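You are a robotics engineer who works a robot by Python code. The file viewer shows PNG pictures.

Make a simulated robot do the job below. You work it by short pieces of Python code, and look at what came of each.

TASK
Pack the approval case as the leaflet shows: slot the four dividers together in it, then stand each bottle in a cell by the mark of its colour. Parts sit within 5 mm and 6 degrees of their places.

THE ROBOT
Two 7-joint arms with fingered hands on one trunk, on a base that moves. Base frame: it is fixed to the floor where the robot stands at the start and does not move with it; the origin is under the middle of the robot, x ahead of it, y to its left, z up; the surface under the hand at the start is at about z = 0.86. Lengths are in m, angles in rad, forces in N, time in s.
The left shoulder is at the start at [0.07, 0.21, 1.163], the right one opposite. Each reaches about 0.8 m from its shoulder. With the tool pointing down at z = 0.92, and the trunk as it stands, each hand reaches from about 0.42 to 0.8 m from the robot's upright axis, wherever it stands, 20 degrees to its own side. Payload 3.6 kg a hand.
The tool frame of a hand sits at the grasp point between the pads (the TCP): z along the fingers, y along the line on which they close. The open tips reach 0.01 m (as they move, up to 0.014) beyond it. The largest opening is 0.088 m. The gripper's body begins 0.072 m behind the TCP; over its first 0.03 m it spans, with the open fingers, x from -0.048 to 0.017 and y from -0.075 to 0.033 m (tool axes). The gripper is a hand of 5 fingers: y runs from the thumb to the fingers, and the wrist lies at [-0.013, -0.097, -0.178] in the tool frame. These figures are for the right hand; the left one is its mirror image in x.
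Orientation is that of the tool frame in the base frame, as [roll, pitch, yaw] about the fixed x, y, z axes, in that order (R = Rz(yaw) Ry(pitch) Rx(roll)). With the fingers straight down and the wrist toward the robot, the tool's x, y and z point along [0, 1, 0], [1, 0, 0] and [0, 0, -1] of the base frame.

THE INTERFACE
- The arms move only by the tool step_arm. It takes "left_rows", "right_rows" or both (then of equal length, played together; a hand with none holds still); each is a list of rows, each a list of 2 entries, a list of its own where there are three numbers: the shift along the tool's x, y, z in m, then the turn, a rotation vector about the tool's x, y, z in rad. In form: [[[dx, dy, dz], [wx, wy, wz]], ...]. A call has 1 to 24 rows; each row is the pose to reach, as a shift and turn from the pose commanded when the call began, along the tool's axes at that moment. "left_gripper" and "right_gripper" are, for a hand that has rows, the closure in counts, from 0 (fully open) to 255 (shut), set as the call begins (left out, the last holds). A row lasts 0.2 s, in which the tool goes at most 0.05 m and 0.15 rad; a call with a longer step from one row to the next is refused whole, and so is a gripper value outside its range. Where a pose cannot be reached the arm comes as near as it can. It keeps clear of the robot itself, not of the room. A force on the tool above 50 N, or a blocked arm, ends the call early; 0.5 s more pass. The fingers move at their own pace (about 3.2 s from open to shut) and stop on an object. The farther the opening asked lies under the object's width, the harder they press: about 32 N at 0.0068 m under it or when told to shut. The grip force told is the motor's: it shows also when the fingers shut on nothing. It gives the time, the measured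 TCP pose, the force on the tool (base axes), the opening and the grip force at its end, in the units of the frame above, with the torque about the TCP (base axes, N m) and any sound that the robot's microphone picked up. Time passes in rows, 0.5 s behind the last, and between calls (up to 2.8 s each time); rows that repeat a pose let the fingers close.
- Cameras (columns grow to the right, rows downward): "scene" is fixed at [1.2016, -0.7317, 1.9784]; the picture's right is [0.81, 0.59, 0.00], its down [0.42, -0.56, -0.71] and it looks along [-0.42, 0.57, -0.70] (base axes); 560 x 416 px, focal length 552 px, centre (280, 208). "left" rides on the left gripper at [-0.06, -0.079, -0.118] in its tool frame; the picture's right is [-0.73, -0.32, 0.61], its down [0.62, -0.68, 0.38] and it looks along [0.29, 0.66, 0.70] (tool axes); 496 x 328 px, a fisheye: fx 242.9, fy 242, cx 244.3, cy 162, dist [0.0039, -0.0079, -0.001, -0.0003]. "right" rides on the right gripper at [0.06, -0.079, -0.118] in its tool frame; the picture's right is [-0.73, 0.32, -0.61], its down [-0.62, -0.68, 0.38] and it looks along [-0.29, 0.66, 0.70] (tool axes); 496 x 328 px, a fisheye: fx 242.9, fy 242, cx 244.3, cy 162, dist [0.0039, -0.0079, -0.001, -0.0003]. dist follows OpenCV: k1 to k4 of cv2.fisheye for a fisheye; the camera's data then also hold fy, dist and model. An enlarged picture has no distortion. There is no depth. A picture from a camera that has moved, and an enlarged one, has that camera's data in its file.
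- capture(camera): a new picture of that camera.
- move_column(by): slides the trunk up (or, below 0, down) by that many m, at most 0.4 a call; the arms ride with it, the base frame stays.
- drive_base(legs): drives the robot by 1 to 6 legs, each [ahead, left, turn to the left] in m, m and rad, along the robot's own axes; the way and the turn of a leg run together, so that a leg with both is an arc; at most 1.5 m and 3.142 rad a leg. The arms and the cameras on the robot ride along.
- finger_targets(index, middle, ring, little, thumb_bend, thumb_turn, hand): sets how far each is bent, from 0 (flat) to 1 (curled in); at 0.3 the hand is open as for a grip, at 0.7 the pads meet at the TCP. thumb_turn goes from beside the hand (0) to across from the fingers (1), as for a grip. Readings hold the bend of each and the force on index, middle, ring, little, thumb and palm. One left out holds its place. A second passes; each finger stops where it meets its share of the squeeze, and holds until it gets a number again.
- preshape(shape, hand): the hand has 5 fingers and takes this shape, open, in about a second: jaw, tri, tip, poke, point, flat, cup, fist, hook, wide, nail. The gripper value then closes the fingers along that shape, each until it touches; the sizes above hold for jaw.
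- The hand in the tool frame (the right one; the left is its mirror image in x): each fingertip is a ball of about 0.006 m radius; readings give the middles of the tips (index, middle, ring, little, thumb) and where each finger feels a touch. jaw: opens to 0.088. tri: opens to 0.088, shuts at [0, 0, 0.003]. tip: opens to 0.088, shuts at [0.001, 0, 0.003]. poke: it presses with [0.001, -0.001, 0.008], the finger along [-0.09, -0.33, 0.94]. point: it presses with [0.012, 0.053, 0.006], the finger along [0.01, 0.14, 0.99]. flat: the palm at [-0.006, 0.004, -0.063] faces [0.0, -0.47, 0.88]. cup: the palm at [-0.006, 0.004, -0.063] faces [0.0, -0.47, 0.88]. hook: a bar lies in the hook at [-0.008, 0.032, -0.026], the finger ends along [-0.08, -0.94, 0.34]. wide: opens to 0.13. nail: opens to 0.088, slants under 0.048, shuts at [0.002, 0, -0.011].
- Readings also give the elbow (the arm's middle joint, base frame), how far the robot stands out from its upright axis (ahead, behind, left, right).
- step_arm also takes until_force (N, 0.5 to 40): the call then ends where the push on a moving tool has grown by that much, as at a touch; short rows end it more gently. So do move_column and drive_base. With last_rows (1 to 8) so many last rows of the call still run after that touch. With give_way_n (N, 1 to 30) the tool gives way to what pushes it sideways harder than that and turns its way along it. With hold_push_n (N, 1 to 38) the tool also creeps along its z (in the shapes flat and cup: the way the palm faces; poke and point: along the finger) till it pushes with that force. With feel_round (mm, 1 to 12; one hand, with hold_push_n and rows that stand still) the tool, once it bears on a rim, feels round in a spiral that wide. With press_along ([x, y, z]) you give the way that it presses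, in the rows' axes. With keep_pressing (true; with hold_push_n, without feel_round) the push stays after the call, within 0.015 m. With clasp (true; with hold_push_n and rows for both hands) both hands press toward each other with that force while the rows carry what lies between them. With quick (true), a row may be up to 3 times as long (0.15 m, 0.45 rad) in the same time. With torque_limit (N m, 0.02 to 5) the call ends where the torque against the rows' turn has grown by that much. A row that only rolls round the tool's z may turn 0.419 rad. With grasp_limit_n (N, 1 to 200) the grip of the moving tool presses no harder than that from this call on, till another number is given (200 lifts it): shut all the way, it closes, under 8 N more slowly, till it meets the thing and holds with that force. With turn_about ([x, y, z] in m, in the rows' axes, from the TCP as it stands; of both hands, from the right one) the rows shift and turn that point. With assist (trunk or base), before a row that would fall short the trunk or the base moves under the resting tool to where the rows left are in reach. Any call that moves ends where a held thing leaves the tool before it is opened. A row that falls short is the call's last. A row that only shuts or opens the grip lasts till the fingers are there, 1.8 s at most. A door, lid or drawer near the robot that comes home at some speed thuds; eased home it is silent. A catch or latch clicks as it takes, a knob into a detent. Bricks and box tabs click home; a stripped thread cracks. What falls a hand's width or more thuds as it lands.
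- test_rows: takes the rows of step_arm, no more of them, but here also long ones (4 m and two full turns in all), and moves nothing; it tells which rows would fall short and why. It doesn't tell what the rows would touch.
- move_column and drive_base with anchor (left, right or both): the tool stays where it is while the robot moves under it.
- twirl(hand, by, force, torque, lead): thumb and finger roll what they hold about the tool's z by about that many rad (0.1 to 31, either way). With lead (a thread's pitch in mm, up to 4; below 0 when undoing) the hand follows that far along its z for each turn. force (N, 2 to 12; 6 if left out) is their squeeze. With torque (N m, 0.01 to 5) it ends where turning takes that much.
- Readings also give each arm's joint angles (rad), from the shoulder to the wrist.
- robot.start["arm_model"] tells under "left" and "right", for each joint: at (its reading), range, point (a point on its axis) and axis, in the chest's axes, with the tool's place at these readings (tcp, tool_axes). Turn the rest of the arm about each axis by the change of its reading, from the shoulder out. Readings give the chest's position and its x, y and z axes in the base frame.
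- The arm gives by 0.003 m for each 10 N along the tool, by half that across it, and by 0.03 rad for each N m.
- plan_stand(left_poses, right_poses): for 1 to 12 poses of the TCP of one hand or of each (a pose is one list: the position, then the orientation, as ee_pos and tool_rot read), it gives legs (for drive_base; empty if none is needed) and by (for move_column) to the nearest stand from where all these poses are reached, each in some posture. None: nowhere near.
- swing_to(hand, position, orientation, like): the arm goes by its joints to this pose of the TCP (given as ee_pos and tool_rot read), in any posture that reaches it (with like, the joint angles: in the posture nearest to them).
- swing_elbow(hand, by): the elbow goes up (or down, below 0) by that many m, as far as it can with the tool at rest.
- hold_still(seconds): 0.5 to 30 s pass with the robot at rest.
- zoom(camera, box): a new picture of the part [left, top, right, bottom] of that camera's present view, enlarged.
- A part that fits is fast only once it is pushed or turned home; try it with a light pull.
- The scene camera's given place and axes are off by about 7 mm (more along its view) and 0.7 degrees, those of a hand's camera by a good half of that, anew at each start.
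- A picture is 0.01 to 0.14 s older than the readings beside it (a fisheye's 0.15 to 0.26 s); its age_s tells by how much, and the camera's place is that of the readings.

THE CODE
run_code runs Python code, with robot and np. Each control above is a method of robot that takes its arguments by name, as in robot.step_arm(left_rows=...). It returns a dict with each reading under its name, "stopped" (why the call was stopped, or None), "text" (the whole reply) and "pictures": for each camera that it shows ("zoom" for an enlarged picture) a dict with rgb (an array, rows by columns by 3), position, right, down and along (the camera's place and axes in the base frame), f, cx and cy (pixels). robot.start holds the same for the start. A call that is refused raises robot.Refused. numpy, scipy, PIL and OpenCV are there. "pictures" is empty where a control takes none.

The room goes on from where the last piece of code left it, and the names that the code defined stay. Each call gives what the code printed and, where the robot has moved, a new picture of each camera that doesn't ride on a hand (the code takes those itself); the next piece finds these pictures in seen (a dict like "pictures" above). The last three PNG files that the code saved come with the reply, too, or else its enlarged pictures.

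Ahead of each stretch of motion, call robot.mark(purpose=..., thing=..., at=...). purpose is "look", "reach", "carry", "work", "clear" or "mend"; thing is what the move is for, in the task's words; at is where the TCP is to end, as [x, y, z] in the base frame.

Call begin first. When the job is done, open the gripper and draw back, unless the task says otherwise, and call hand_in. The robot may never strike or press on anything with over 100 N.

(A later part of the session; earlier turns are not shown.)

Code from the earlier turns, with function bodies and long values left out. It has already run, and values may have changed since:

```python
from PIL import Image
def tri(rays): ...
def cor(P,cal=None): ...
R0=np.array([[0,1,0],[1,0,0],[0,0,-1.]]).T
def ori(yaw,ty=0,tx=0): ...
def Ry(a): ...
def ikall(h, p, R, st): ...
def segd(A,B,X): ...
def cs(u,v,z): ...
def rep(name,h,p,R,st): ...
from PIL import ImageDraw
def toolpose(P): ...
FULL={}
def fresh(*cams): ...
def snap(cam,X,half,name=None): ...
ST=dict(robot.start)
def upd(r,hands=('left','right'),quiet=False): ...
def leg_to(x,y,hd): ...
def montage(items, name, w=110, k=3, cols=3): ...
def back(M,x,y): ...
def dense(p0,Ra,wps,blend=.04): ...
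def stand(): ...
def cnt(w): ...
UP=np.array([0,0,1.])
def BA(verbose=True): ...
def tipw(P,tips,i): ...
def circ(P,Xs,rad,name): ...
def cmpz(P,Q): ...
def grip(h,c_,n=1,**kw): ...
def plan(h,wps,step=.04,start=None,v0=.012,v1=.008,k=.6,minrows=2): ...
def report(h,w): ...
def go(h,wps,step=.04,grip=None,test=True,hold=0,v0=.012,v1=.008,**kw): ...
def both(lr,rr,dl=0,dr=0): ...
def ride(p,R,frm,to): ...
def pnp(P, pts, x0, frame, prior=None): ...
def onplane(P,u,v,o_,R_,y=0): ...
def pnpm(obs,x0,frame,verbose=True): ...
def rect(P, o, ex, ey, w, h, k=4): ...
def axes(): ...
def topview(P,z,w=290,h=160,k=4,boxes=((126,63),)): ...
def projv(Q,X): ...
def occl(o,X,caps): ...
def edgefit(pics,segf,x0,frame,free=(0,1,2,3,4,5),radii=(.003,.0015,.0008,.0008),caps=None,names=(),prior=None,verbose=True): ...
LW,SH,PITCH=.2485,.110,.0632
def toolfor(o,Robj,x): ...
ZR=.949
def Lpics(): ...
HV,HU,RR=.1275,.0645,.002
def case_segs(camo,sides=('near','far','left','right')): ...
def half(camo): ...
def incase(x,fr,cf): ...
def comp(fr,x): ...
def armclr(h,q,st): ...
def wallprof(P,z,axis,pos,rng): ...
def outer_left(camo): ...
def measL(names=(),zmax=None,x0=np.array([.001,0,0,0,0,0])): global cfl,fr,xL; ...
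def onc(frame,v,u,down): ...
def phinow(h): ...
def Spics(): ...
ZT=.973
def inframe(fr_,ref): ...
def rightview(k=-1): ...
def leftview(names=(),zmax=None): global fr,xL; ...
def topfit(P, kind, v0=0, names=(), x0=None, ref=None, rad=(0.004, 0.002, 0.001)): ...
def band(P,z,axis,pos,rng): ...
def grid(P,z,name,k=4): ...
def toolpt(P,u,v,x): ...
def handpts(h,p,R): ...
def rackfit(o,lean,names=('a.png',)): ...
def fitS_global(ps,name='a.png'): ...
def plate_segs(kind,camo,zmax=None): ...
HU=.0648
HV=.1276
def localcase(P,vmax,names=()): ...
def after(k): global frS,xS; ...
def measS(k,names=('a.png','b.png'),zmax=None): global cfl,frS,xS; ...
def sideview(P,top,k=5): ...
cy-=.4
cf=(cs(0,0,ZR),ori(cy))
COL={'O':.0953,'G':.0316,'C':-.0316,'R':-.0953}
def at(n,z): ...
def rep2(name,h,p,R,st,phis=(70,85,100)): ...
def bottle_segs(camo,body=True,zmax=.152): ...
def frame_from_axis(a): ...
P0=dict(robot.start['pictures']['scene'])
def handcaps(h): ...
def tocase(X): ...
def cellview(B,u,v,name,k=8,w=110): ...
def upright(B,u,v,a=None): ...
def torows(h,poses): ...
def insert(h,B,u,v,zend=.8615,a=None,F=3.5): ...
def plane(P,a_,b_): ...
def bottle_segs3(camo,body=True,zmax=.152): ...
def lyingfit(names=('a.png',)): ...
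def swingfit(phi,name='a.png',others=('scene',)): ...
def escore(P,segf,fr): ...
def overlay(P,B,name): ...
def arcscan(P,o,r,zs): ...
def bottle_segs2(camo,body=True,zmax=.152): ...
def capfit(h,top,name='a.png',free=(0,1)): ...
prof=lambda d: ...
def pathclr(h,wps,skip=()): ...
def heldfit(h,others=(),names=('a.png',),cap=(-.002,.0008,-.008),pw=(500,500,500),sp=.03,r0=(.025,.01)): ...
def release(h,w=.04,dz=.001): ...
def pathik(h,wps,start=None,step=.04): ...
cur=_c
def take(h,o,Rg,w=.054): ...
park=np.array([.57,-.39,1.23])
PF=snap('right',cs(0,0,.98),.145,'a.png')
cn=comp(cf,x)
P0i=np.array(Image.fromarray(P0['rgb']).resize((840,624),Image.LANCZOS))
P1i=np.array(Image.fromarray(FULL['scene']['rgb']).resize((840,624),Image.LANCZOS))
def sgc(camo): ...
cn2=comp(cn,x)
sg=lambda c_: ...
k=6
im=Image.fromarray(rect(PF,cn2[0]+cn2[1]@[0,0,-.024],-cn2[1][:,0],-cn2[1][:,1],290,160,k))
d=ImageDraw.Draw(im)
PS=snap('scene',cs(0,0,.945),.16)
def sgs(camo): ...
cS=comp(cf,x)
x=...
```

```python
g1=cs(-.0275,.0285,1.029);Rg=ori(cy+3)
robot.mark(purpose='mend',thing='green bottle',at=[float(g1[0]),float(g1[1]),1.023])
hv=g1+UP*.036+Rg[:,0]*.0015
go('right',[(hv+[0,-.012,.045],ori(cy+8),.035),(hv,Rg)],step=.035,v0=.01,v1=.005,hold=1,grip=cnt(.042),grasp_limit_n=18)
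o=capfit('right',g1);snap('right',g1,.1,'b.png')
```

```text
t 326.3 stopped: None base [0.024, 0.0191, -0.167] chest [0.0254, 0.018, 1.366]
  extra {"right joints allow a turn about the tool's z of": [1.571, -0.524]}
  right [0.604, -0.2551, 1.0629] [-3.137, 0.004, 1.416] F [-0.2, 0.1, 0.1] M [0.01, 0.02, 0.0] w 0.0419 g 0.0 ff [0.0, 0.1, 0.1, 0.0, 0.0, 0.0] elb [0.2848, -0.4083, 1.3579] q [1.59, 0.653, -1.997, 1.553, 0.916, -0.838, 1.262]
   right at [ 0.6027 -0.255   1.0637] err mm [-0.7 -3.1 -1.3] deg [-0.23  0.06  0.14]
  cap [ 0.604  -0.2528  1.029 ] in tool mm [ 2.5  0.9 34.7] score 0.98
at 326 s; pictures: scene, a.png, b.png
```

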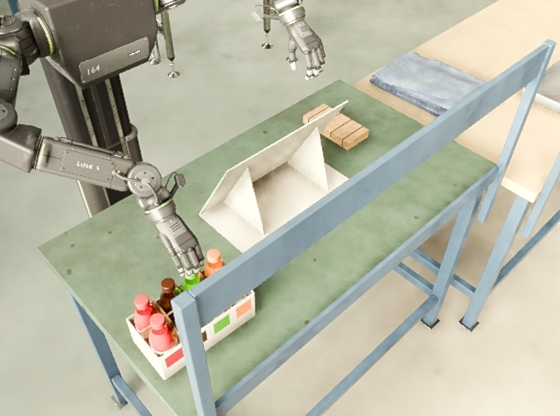

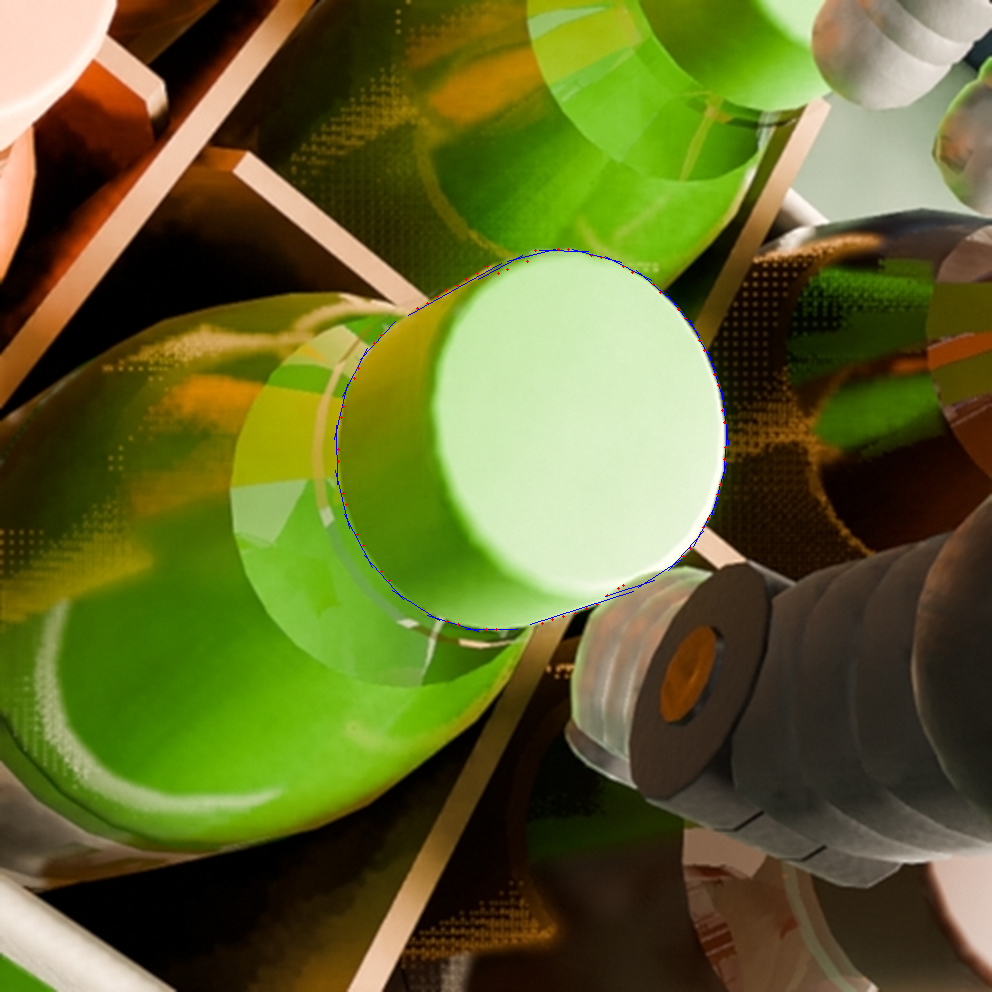

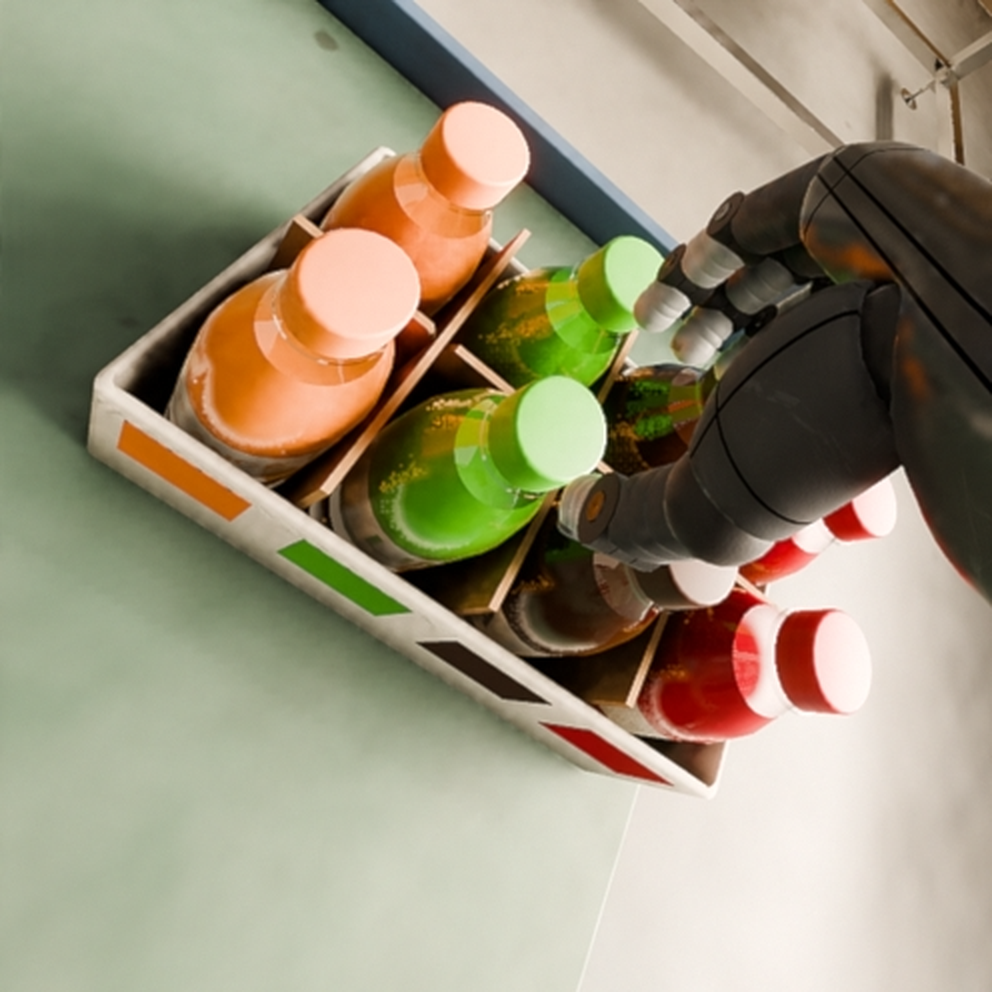

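```python
tg=o-UP*.0065+Rg[:,0]*.0012-Rg[:,1]*.0005
go('right',[(tg+UP*.028,Rg,.005),(tg,Rg)],step=.009,v0=.006,v1=.004)
print(ST['right_finger forces'])
o2=capfit('right',o);snap('right',g1,.1,'b.png');fresh('scene');snap('scene',g1,.08,'c.png')
```

```text
t 327.8 stopped: None base [0.024, 0.0191, -0.167] chest [0.0253, 0.0179, 1.366]
  extra {"right joints allow a turn about the tool's z of": [1.571, -0.349]}
  right [0.6045, -0.251, 1.0216] [-3.139, 0.001, 1.408] F [0.5, 0.5, -0.3] M [0.01, 0.02, -0.01] w 0.0419 g 0.2 ff [0.0, 0.0, 0.1, 0.0, 0.0, 0.0] elb [0.2873, -0.4011, 1.3315] q [1.494, 0.616, -1.99, 1.485, 0.833, -0.796, 1.316]
   right at [ 0.6039 -0.2515  1.0228] err mm [0.1 0.1 0.3] deg [-0.09  0.06 -0.24]
[0.0, 0.0, 0.1, 0.0, 0.0, 0.0]
  cap [ 0.6026 -0.2536  1.029 ] in tool mm [-2.3 -0.9 -6.1] score 0.75
at 328 s; pictures: scene, a.png, b.png, c.png
```

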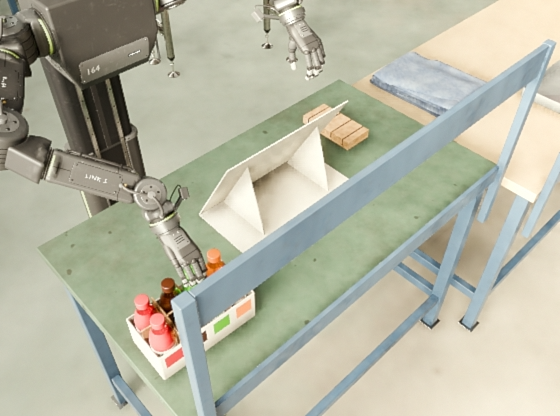

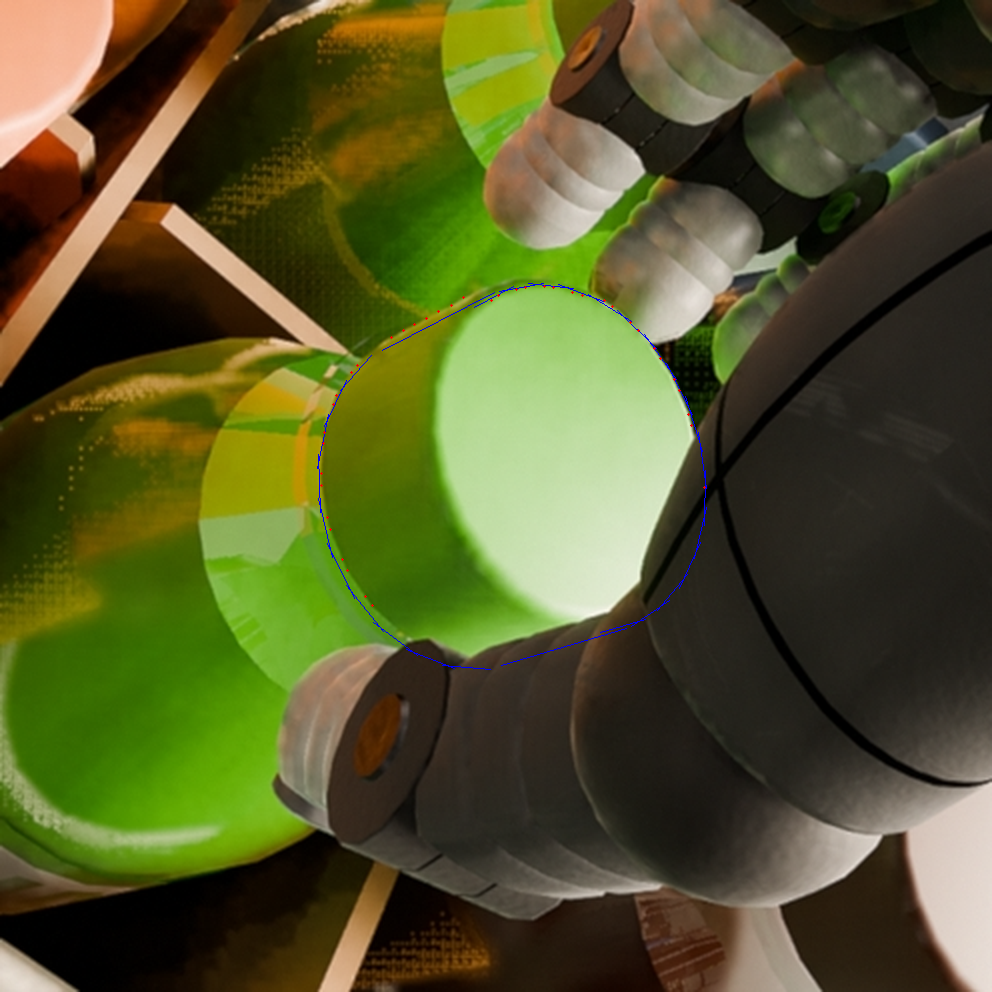

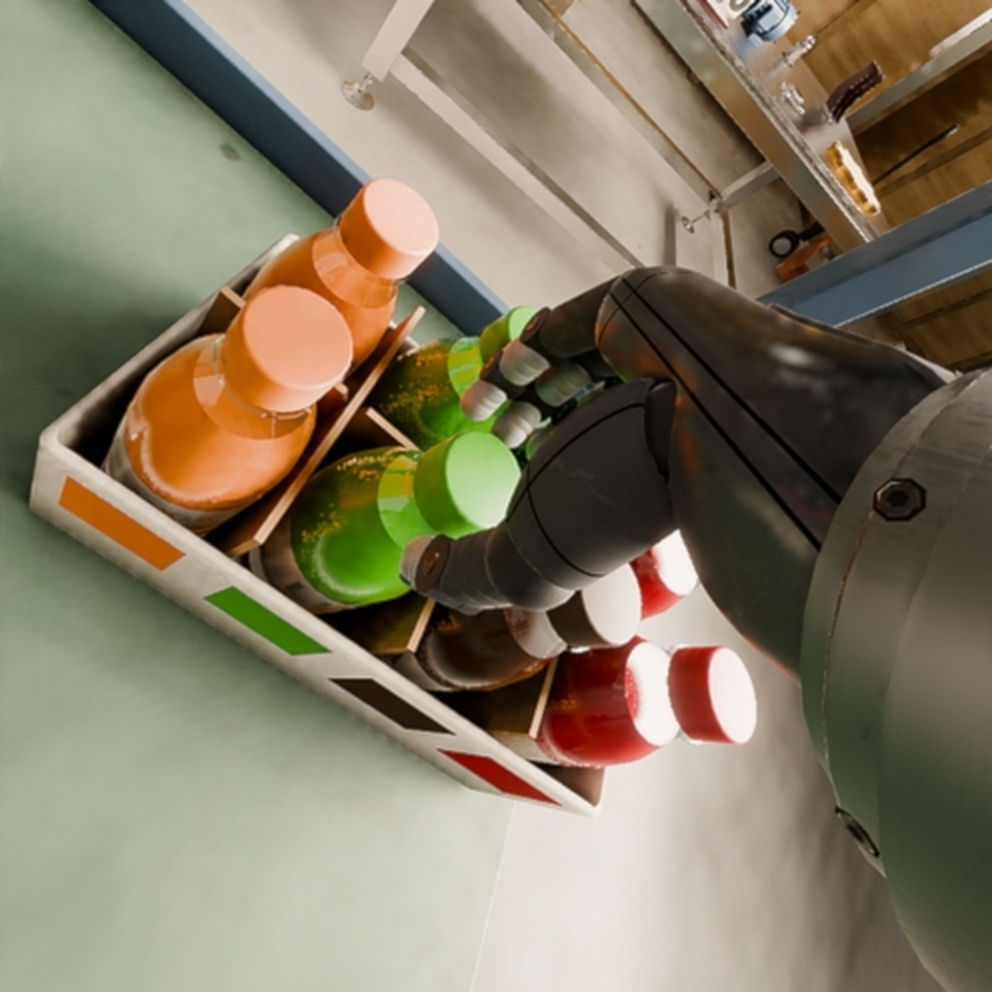

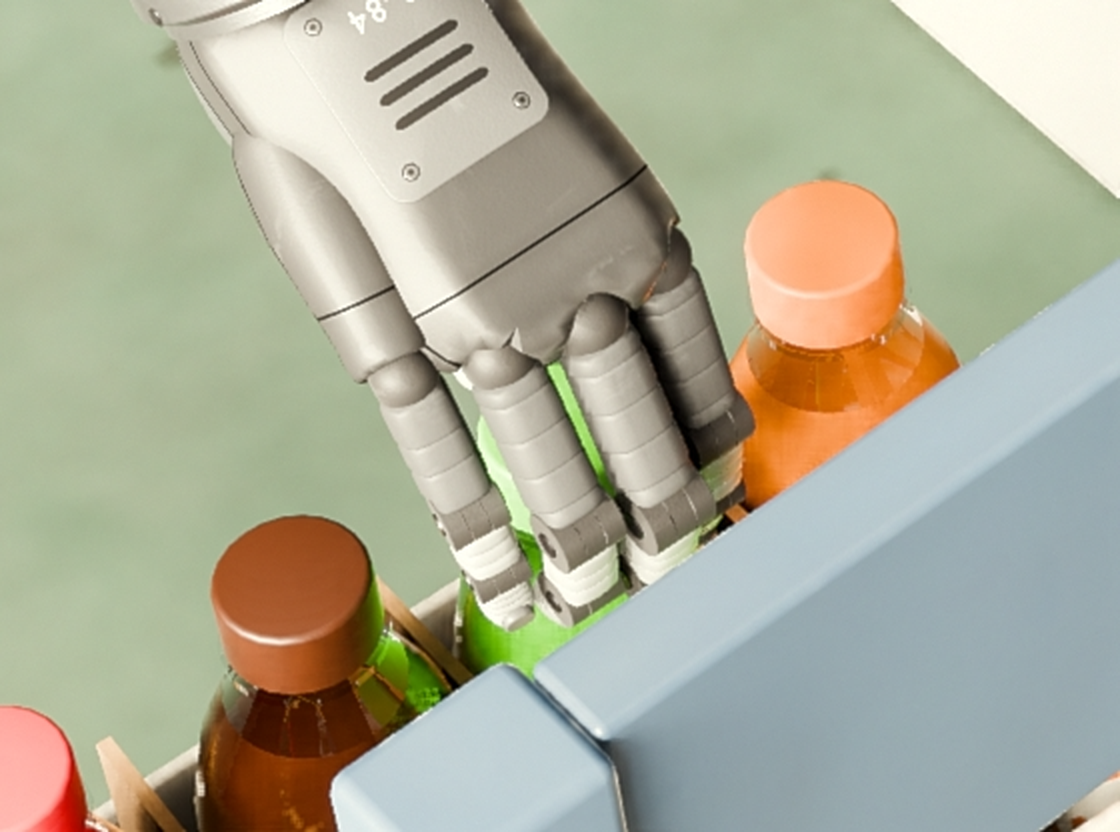

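```python
def rel():
    p,R=cur('right');a=capfit('right',cs(-.031,.094,1.029),name=None);b=capfit('right',p+R@[-.002,0,-.0065],name='a.png');return np.round((tocase(b)-tocase(a))*1000,1),np.round((tocase(p)-tocase(a))*1000,1)
print('before',rel())
r=upd(robot.step_arm(right_rows=[[[-.0005,-.0007,0],[0,0,0]]]*6,right_gripper=255),hands=('right',));print(r['right_fingertips'])
print('gripped',rel());assert r['right_finger forces'][4]>6
U,V=axes();p,R=cur('right');dsh=-U*.0032+V*.003
robot.mark(purpose='mend',thing='green bottle',at=list(map(float,p+dsh)))
ps=[(p+UP*dz+dsh*t,R) for dz,t in ((.0025,0),(.0045,.2),(.005,.7),(.005,1),(.005,1))]
r=upd(robot.step_arm(right_rows=torows('right',ps)),hands=('right',))
print('shifted',rel());snap('right',g1-UP*.04,.06,'b.png')
```

```text
cap [ 0.612  -0.1896  1.029 ] in tool mm [62.3 -1.9 -6.3] score 0.98
  cap [ 0.6034 -0.2532  1.0294] in tool mm [-1.8 -0.2 -6.5] score 0.83
before (array([  4.7, -63.9,   0.4]), array([  4.9, -62.2,  -6.2]))
t 330.2 stopped: None base [0.024, 0.0191, -0.167] chest [0.0255, 0.018, 1.366]
  extra {'left_mean force': [-0.39, -0.04, 0.05], 'right_mean force': [0.2, 0.25, 0.02], 'right_touch': [[0.0038, 0.0137, 0.0031], [-0.0078, 0.0145, 0.0028], None, None, [-0.0005, -0.0143, 0.0021]], "right joints allow a turn about the tool's z of": [1.571, -0.349]}
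  right [0.6035, -0.2498, 1.0219] [-3.14, 0.001, 1.408] F [0.0, 0.1, 0.6] M [0.0, 0.0, 0.0] w 0.0223 g 11.5 ff [6.7, 4.7, 0.1, 0.0, 10.4, 0.0] elb [0.2889, -0.3985, 1.3313] q [1.491, 0.616, -1.99, 1.489, 0.826, -0.798, 1.319]
[[0.0056, 0.0167, 0.003], [-0.0088, 0.0181, 0.0024], [-0.0232, 0.0114, 0.0003], [-0.0351, 0.0136, -0.0101], [0.0007, -0.0185, 0.0025]]
  cap [ 0.6149 -0.1903  1.029 ] in tool mm [62.4  0.9 -7.7] score 0.94
  cap [ 0.6096 -0.2528  1.0279] in tool mm [-0.1  5.8 -6.5] score 0.61
gripped (array([  7.8, -62.2,  -1.1]), array([  2. , -62.4,  -7.6]))
t 331.6 stopped: None base [0.024, 0.0191, -0.167] chest [0.0244, 0.0183, 1.3656]
  extra {'right_touch': [[0.0039, 0.0138, 0.0032], [-0.0098, 0.0142, 0.0035], None, None, [-0.0003, -0.0134, 0.0027]], "right joints allow a turn about the tool's z of": [1.571, -0.524]}
  right [0.599, -0.2467, 1.0268] [-3.14, 0.001, 1.408] F [0.2, 0.1, -2.1] M [0.02, 0.0, 0.01] w 0.0197 g 17.7 ff [8.8, 6.2, 0.1, 0.1, 14.6, 0.1] elb [0.289, -0.4026, 1.3364] q [1.501, 0.627, -1.984, 1.522, 0.82, -0.82, 1.33]
  cap [ 0.6146 -0.1917  1.029 ] in tool mm [58.8  5.3 -1.4] score 0.88
  cap [ 0.6046 -0.2491  1.0343] in tool mm [ 0.6  4.8 -6.5] score 0.65
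shifted (array([  2.2, -58.2,   5.3]), array([ -2.5, -59. ,  -1.2]))
at 332 s; pictures: scene, a.png, b.png
```

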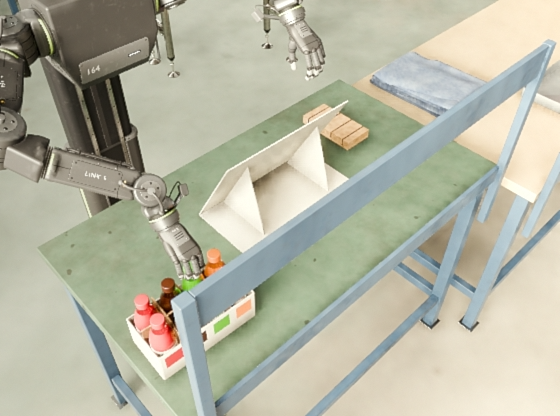

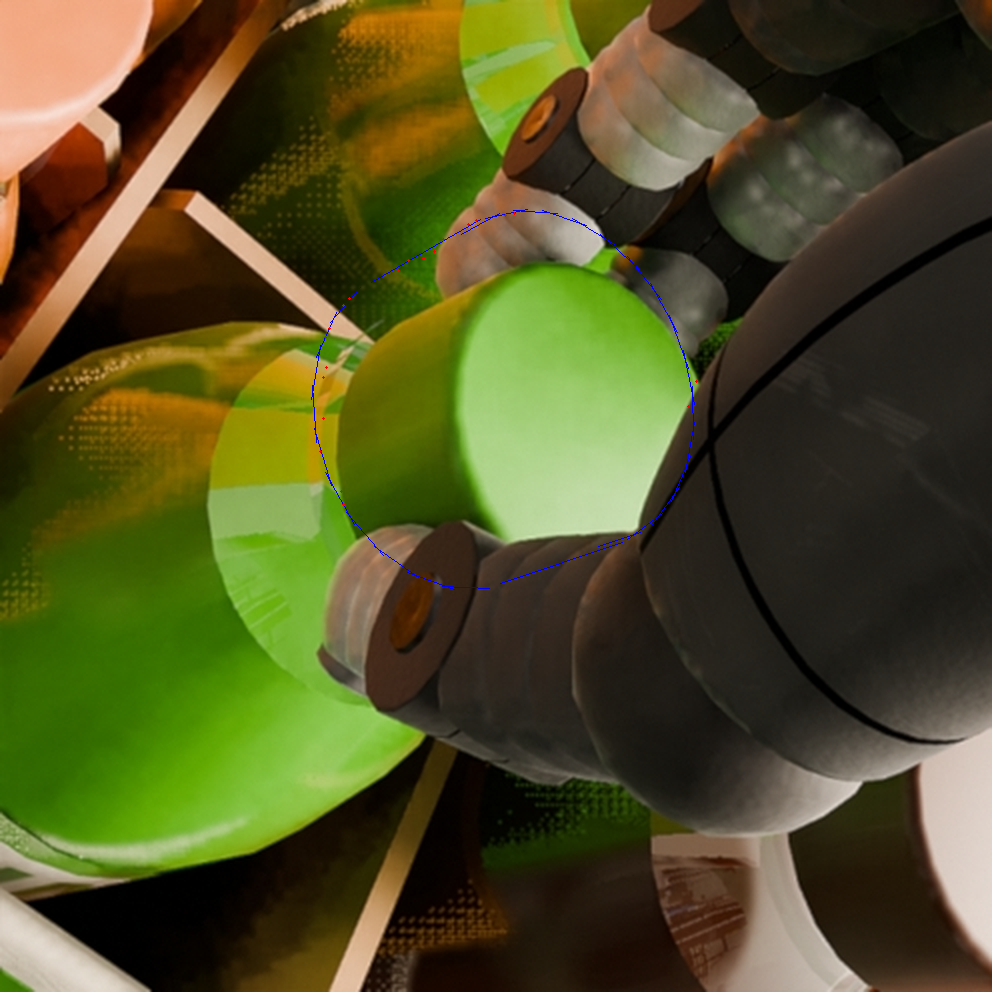

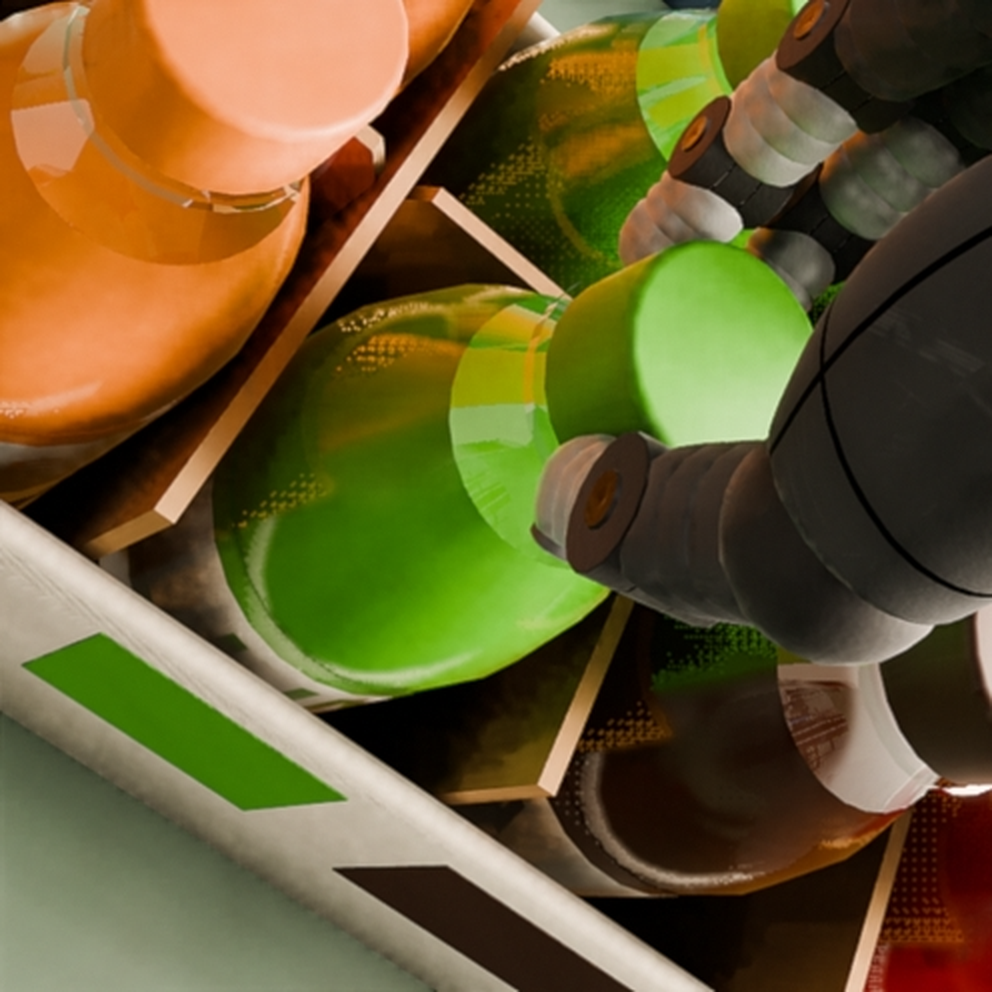

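```python
p,R=cur('right')
ps=[(p-UP*dz+U*.001,R) for dz in (.002,.004,.0055,.006,.006,.006)]
r=upd(robot.step_arm(right_rows=torows('right',ps)),hands=('right',))
a=capfit('right',cs(-.031,.094,1.029),name=None);print(np.round((tocase(cur('right')[0])-tocase(a))*1000,1))
robot.mark(purpose='clear',thing='green bottle',at=list(map(float,park)))
release('right',dz=0 if r['right_mean force'][2]>-1.2 else .001)
print('released',rel());snap('right',g1-UP*.04,.06,'b.png')
```

```text
t 332.9 stopped: None base [0.024, 0.0191, -0.167] chest [0.0241, 0.0185, 1.3661]
  extra {'left_mean force': [-0.15, 0.12, -0.26], 'right_mean force': [-0.01, 0.36, -0.79], 'right_touch': [[0.0041, 0.0131, 0.0034], [-0.0089, 0.0131, 0.0032], None, None, [0.0012, -0.0129, 0.0026]], "right joints allow a turn about the tool's z of": [1.571, -0.349]}
  right [0.6009, -0.2481, 1.0217] [-3.14, 0.001, 1.411] F [-0.3, 0.6, -0.9] M [0.01, 0.02, -0.02] w 0.0199 g 18.5 ff [9.2, 6.6, 0.0, 0.0, 15.7, 0.0] elb [0.2879, -0.3976, 1.334] q [1.487, 0.618, -1.983, 1.501, 0.817, -0.808, 1.328]
  cap [ 0.615  -0.1904  1.029 ] in tool mm [58.9  3.4 -6.7] score 0.94
[ -0.6 -59.   -6.6]
t 335.1 stopped: None base [0.024, 0.0191, -0.167] chest [0.0242, 0.0184, 1.3661]
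  extra {'left_mean force': [0.17, -0.01, -0.04], 'right_mean force': [-0.21, 0.24, 0.06], "right joints allow a turn about the tool's z of": [1.571, -0.349]}
  right [0.6008, -0.2485, 1.0216] [-3.14, 0.002, 1.409] F [0.5, -0.2, 0.3] M [-0.01, -0.03, 0.0] w 0.0393 g 0.0 ff [0.1, 0.0, 0.1, 0.0, 0.0, 0.0] elb [0.2879, -0.3976, 1.334] q [1.487, 0.618, -1.983, 1.501, 0.817, -0.81, 1.328]
[[0.0052, 0.0265, 0.004], [-0.0087, 0.026, 0.0031], [-0.023, 0.0264, 0.0005], [-0.0359, 0.0278, -0.0094], [-0.0002, -0.0274, 0.0028]] None
  cap [ 0.6153 -0.1902  1.029 ] in tool mm [59.6  3.6 -7. ] score 0.94
  cap [ 0.6029 -0.2487  1.0286] in tool mm [-0.3  0.8 -6.5] score 0.94
released (array([ -0.1, -59.9,  -0.4]), array([ -0.9, -59.7,  -6.9]))
at 335 s; pictures: scene, a.png, b.png
```

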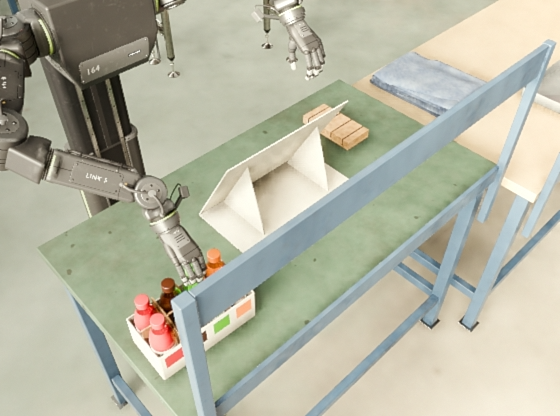

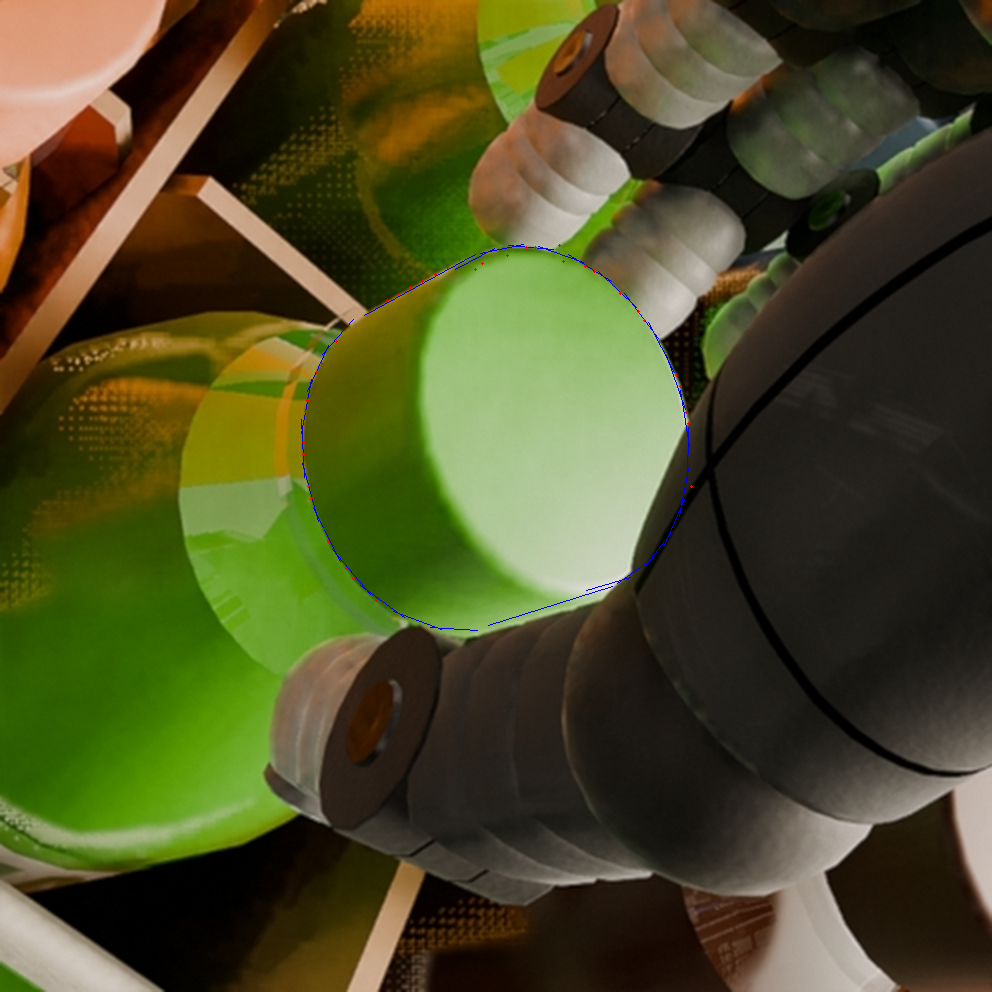

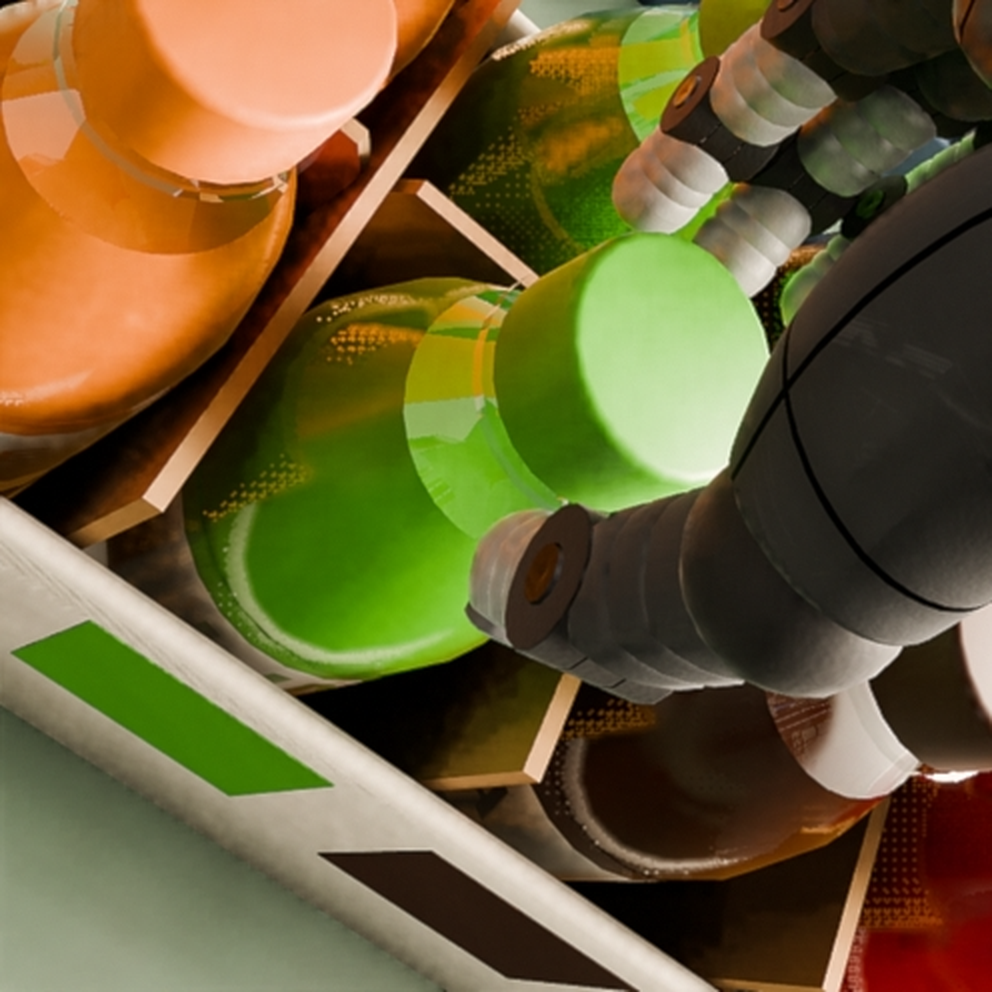

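```python
p,R=cur('right')
go('right',[(p+UP*.075,R,.03),(park,ori(35))],step=.035,v0=.007,grip=cnt(.048))
fresh('scene','left','right');PF=snap('right',cs(0,0,.98),.145,'a.png')
x=edgefit([PF],lambda c_:case_segs(c_,('near','right')),np.zeros(6),cn2,free=(0,1,2,5),radii=(.003,.0015,.001),prior=lambda x:x[:3]*100);cn=comp(cn2,x)
x=edgefit([PF],sgc,np.zeros(6),cn,radii=(.002,.001,.0008),names=('a.png',),prior=lambda x:x[3:5]*40);cn3=comp(cn,x)
for n,v in COL.items():
  for u in (-1,1):
    one=[]
    for c_,fr in (('right',cn3),('scene',cS))[:2 if (u<0 or n=='R') else 1]:
        loc=np.array([v,u*.0318,-.080]);top=fr[0]+fr[1]@loc;P=snap(c_,top-UP*.008,.03 if c_=='right' else .05)
        g=[(escore(P,sg,(top+fr[1]@[dx,dy,0],fr[1])),dx,dy) for dx in np.arange(-.006,.0061,.0007) for dy in np.arange(-.006,.0061,.0007)];g.sort(reverse=True)
        x=edgefit([P],lambda c:bottle_segs2(c,False),np.array([g[0][1],g[0][2],0,0,0,0]),(top,fr[1]),free=(0,1),radii=(.001,.0008),verbose=False)
        one.append((c_,np.round(x[[1,0]]*1000,1),round(float(np.hypot(*x[:2])*1000),1)))
    print(n,'near' if u<0 else 'far ',one)
k=6;im=Image.fromarray(rect(PF,cn3[0]+cn3[1]@[0,0,-.024],-cn3[1][:,0],-cn3[1][:,1],290,160,k));d=ImageDraw.Draw(im)
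for v in (-PITCH,0,PITCH): d.line([(145+v*1000)*k,0,(145+v*1000)*k,160*k],fill=(0,0,255))
d.line([0,80*k,290*k,80*k],fill=(0,0,255));im.save('b.png')
snap('left',np.array([.49,.18,.99]),.2,'c.png')
```

```text
t 338.1 stopped: None base [0.024, 0.0191, -0.167] chest [0.0246, 0.019, 1.3661]
  extra {"right joints allow a turn about the tool's z of": [2.094, -0.524]}
  right [0.5721, -0.3887, 1.2304] [3.136, 0.001, 2.188] F [-0.1, -1.0, -0.6] M [0.03, 0.05, 0.0] w 0.0461 g 0.1 ff [0.0, 0.1, 0.0, 0.0, 0.0, 0.0] elb [0.2041, -0.4701, 1.398] q [1.761, 0.984, -1.737, 1.304, 2.004, -1.019, -0.562]
   right at [ 0.5718 -0.3891  1.2294] err mm [ 1.8  0.9 -0.6] deg [ 0.29 -0.28  0.34]
fit mm [1.3 0.1 2.1] deg [0.  0.  0.4] n [328] med res 0.12
fit mm [-2.2  0.1  0.3] deg [ 0.01  0.01 -0.01] n [296] med res 0.11
O near [('right', array([-0.1, -4.9]), 4.9), ('scene', array([-0.5, -1.7]), 1.7)]
O far  [('right', array([-0.6, -2.2]), 2.3)]
G near [('right', array([-0.9, -0.9]), 1.3), ('scene', array([-1.3,  1.8]), 2.2)]
G far  [('right', array([ 2.2, -3.3]), 4.0)]
C near [('right', array([ 1.2, -0.4]), 1.3), ('scene', array([1.2, 2.2]), 2.5)]
C far  [('right', array([ 2.7, -1.8]), 3.3)]
R near [('right', array([ 2.2, -1.8]), 2.8), ('scene', array([1.9, 0.8]), 2.1)]
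R far  [('right', array([ 0.9, -2.9]), 3.0), ('scene', array([ 0.7, -1.1]), 1.3)]
at 338 s; pictures: scene, a.png, b.png, c.png
```

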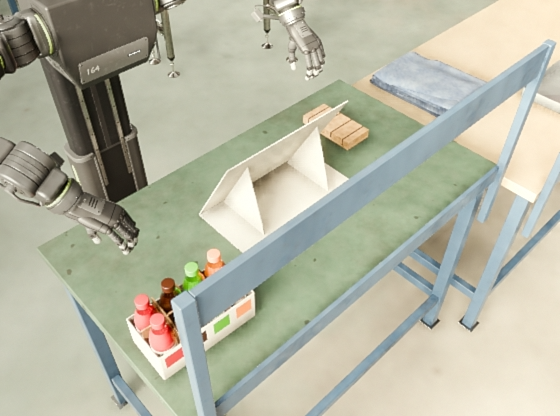

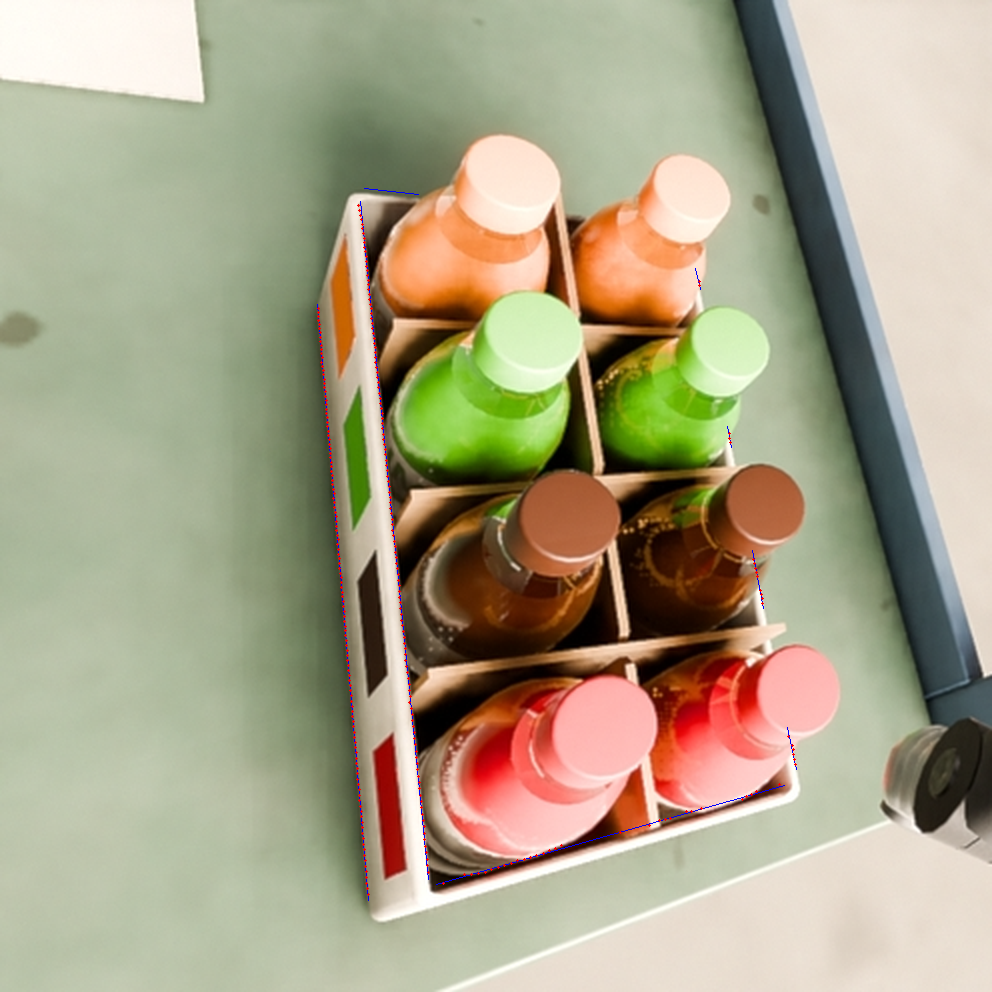

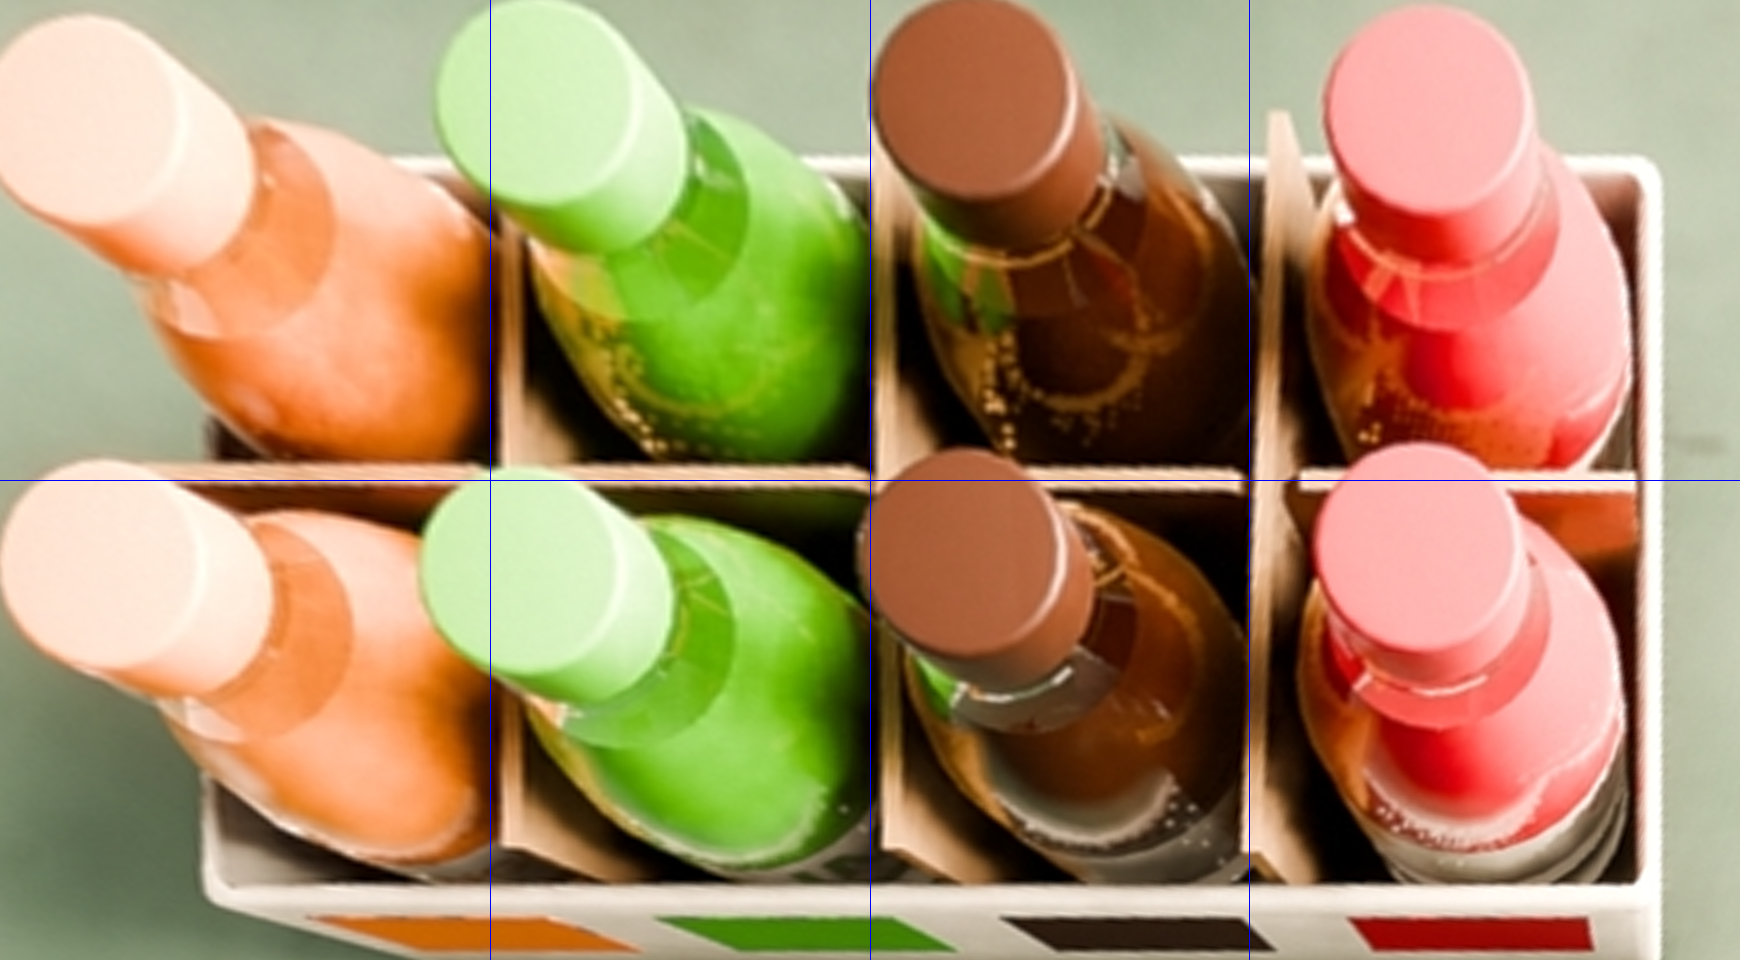

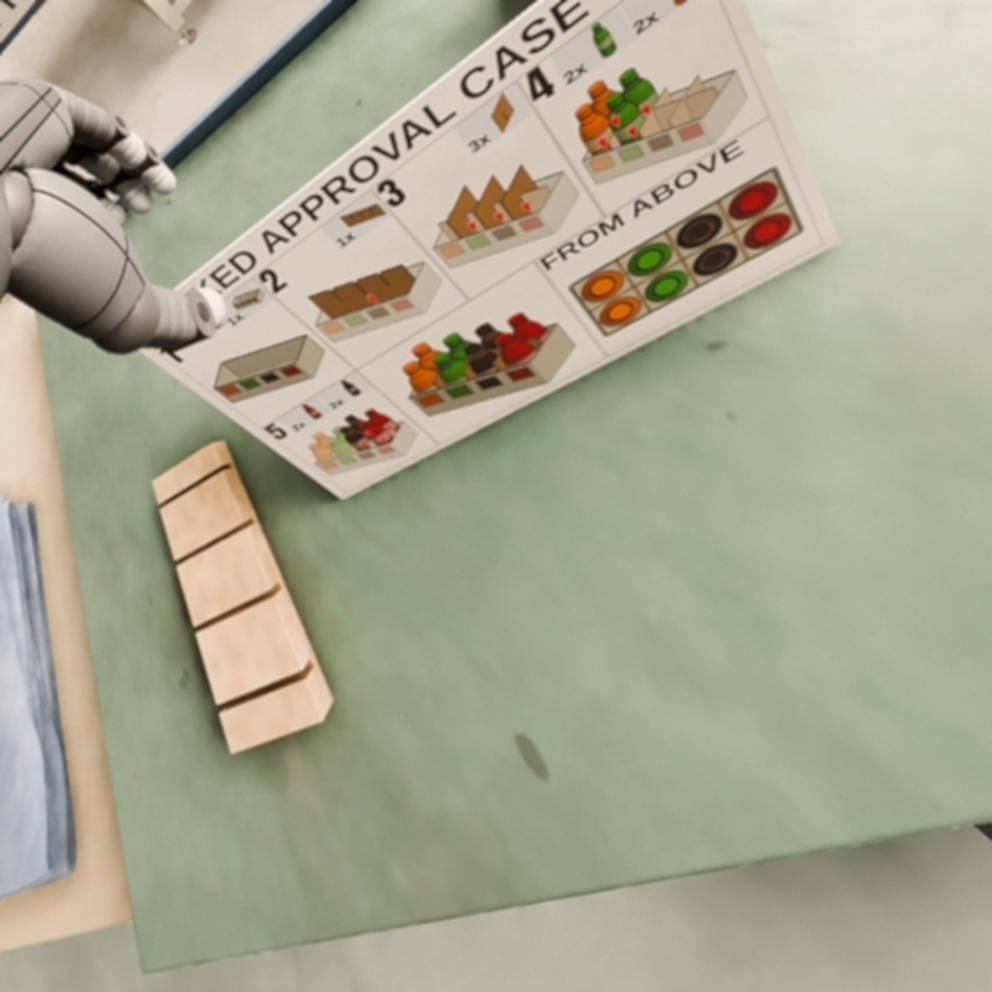

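```python
x=edgefit([PF],sgc,np.array([-.002,0,0,0,0,0]),cn3,radii=(.0012,.001,.0008),names=('a.png',),prior=lambda x:x[3:5]*40);cn4=comp(cn3,x)
for n,v in COL.items():
  for u in (-1,1):
    fr=cn4;top=fr[0]+fr[1]@np.array([v,u*.0318,-.080]);P=snap('right',top-UP*.008,.03)
    g=[(escore(P,sg,(top+fr[1]@[dx,dy,0],fr[1])),dx,dy) for dx in np.arange(-.006,.0061,.0007) for dy in np.arange(-.006,.0061,.0007)];g.sort(reverse=True)
    x=edgefit([P],lambda c:bottle_segs2(c,False),np.array([g[0][1],g[0][2],0,0,0,0]),(top,fr[1]),free=(0,1),radii=(.001,.0008),verbose=False)
    print(n,'near' if u<0 else 'far ',np.round(x[[1,0]]*1000,1),round(float(np.hypot(*x[:2])*1000),1))
```

```text
fit mm [-2.5 -0.1 -0.3] deg [-0.01  0.03  0.01] n [338] med res 0.1
O near [-0.2 -2.6] 2.6
O far  [-0.7  0.1] 0.7
G near [-1.   1.5] 1.8
G far  [ 2.1 -0.8] 2.2
C near [1.3 2. ] 2.4
C far  [2.6 0.7] 2.7
R near [2.2 0.7] 2.3
R far  [ 0.8 -0.4] 0.9
at 338 s; pictures: a.png
```

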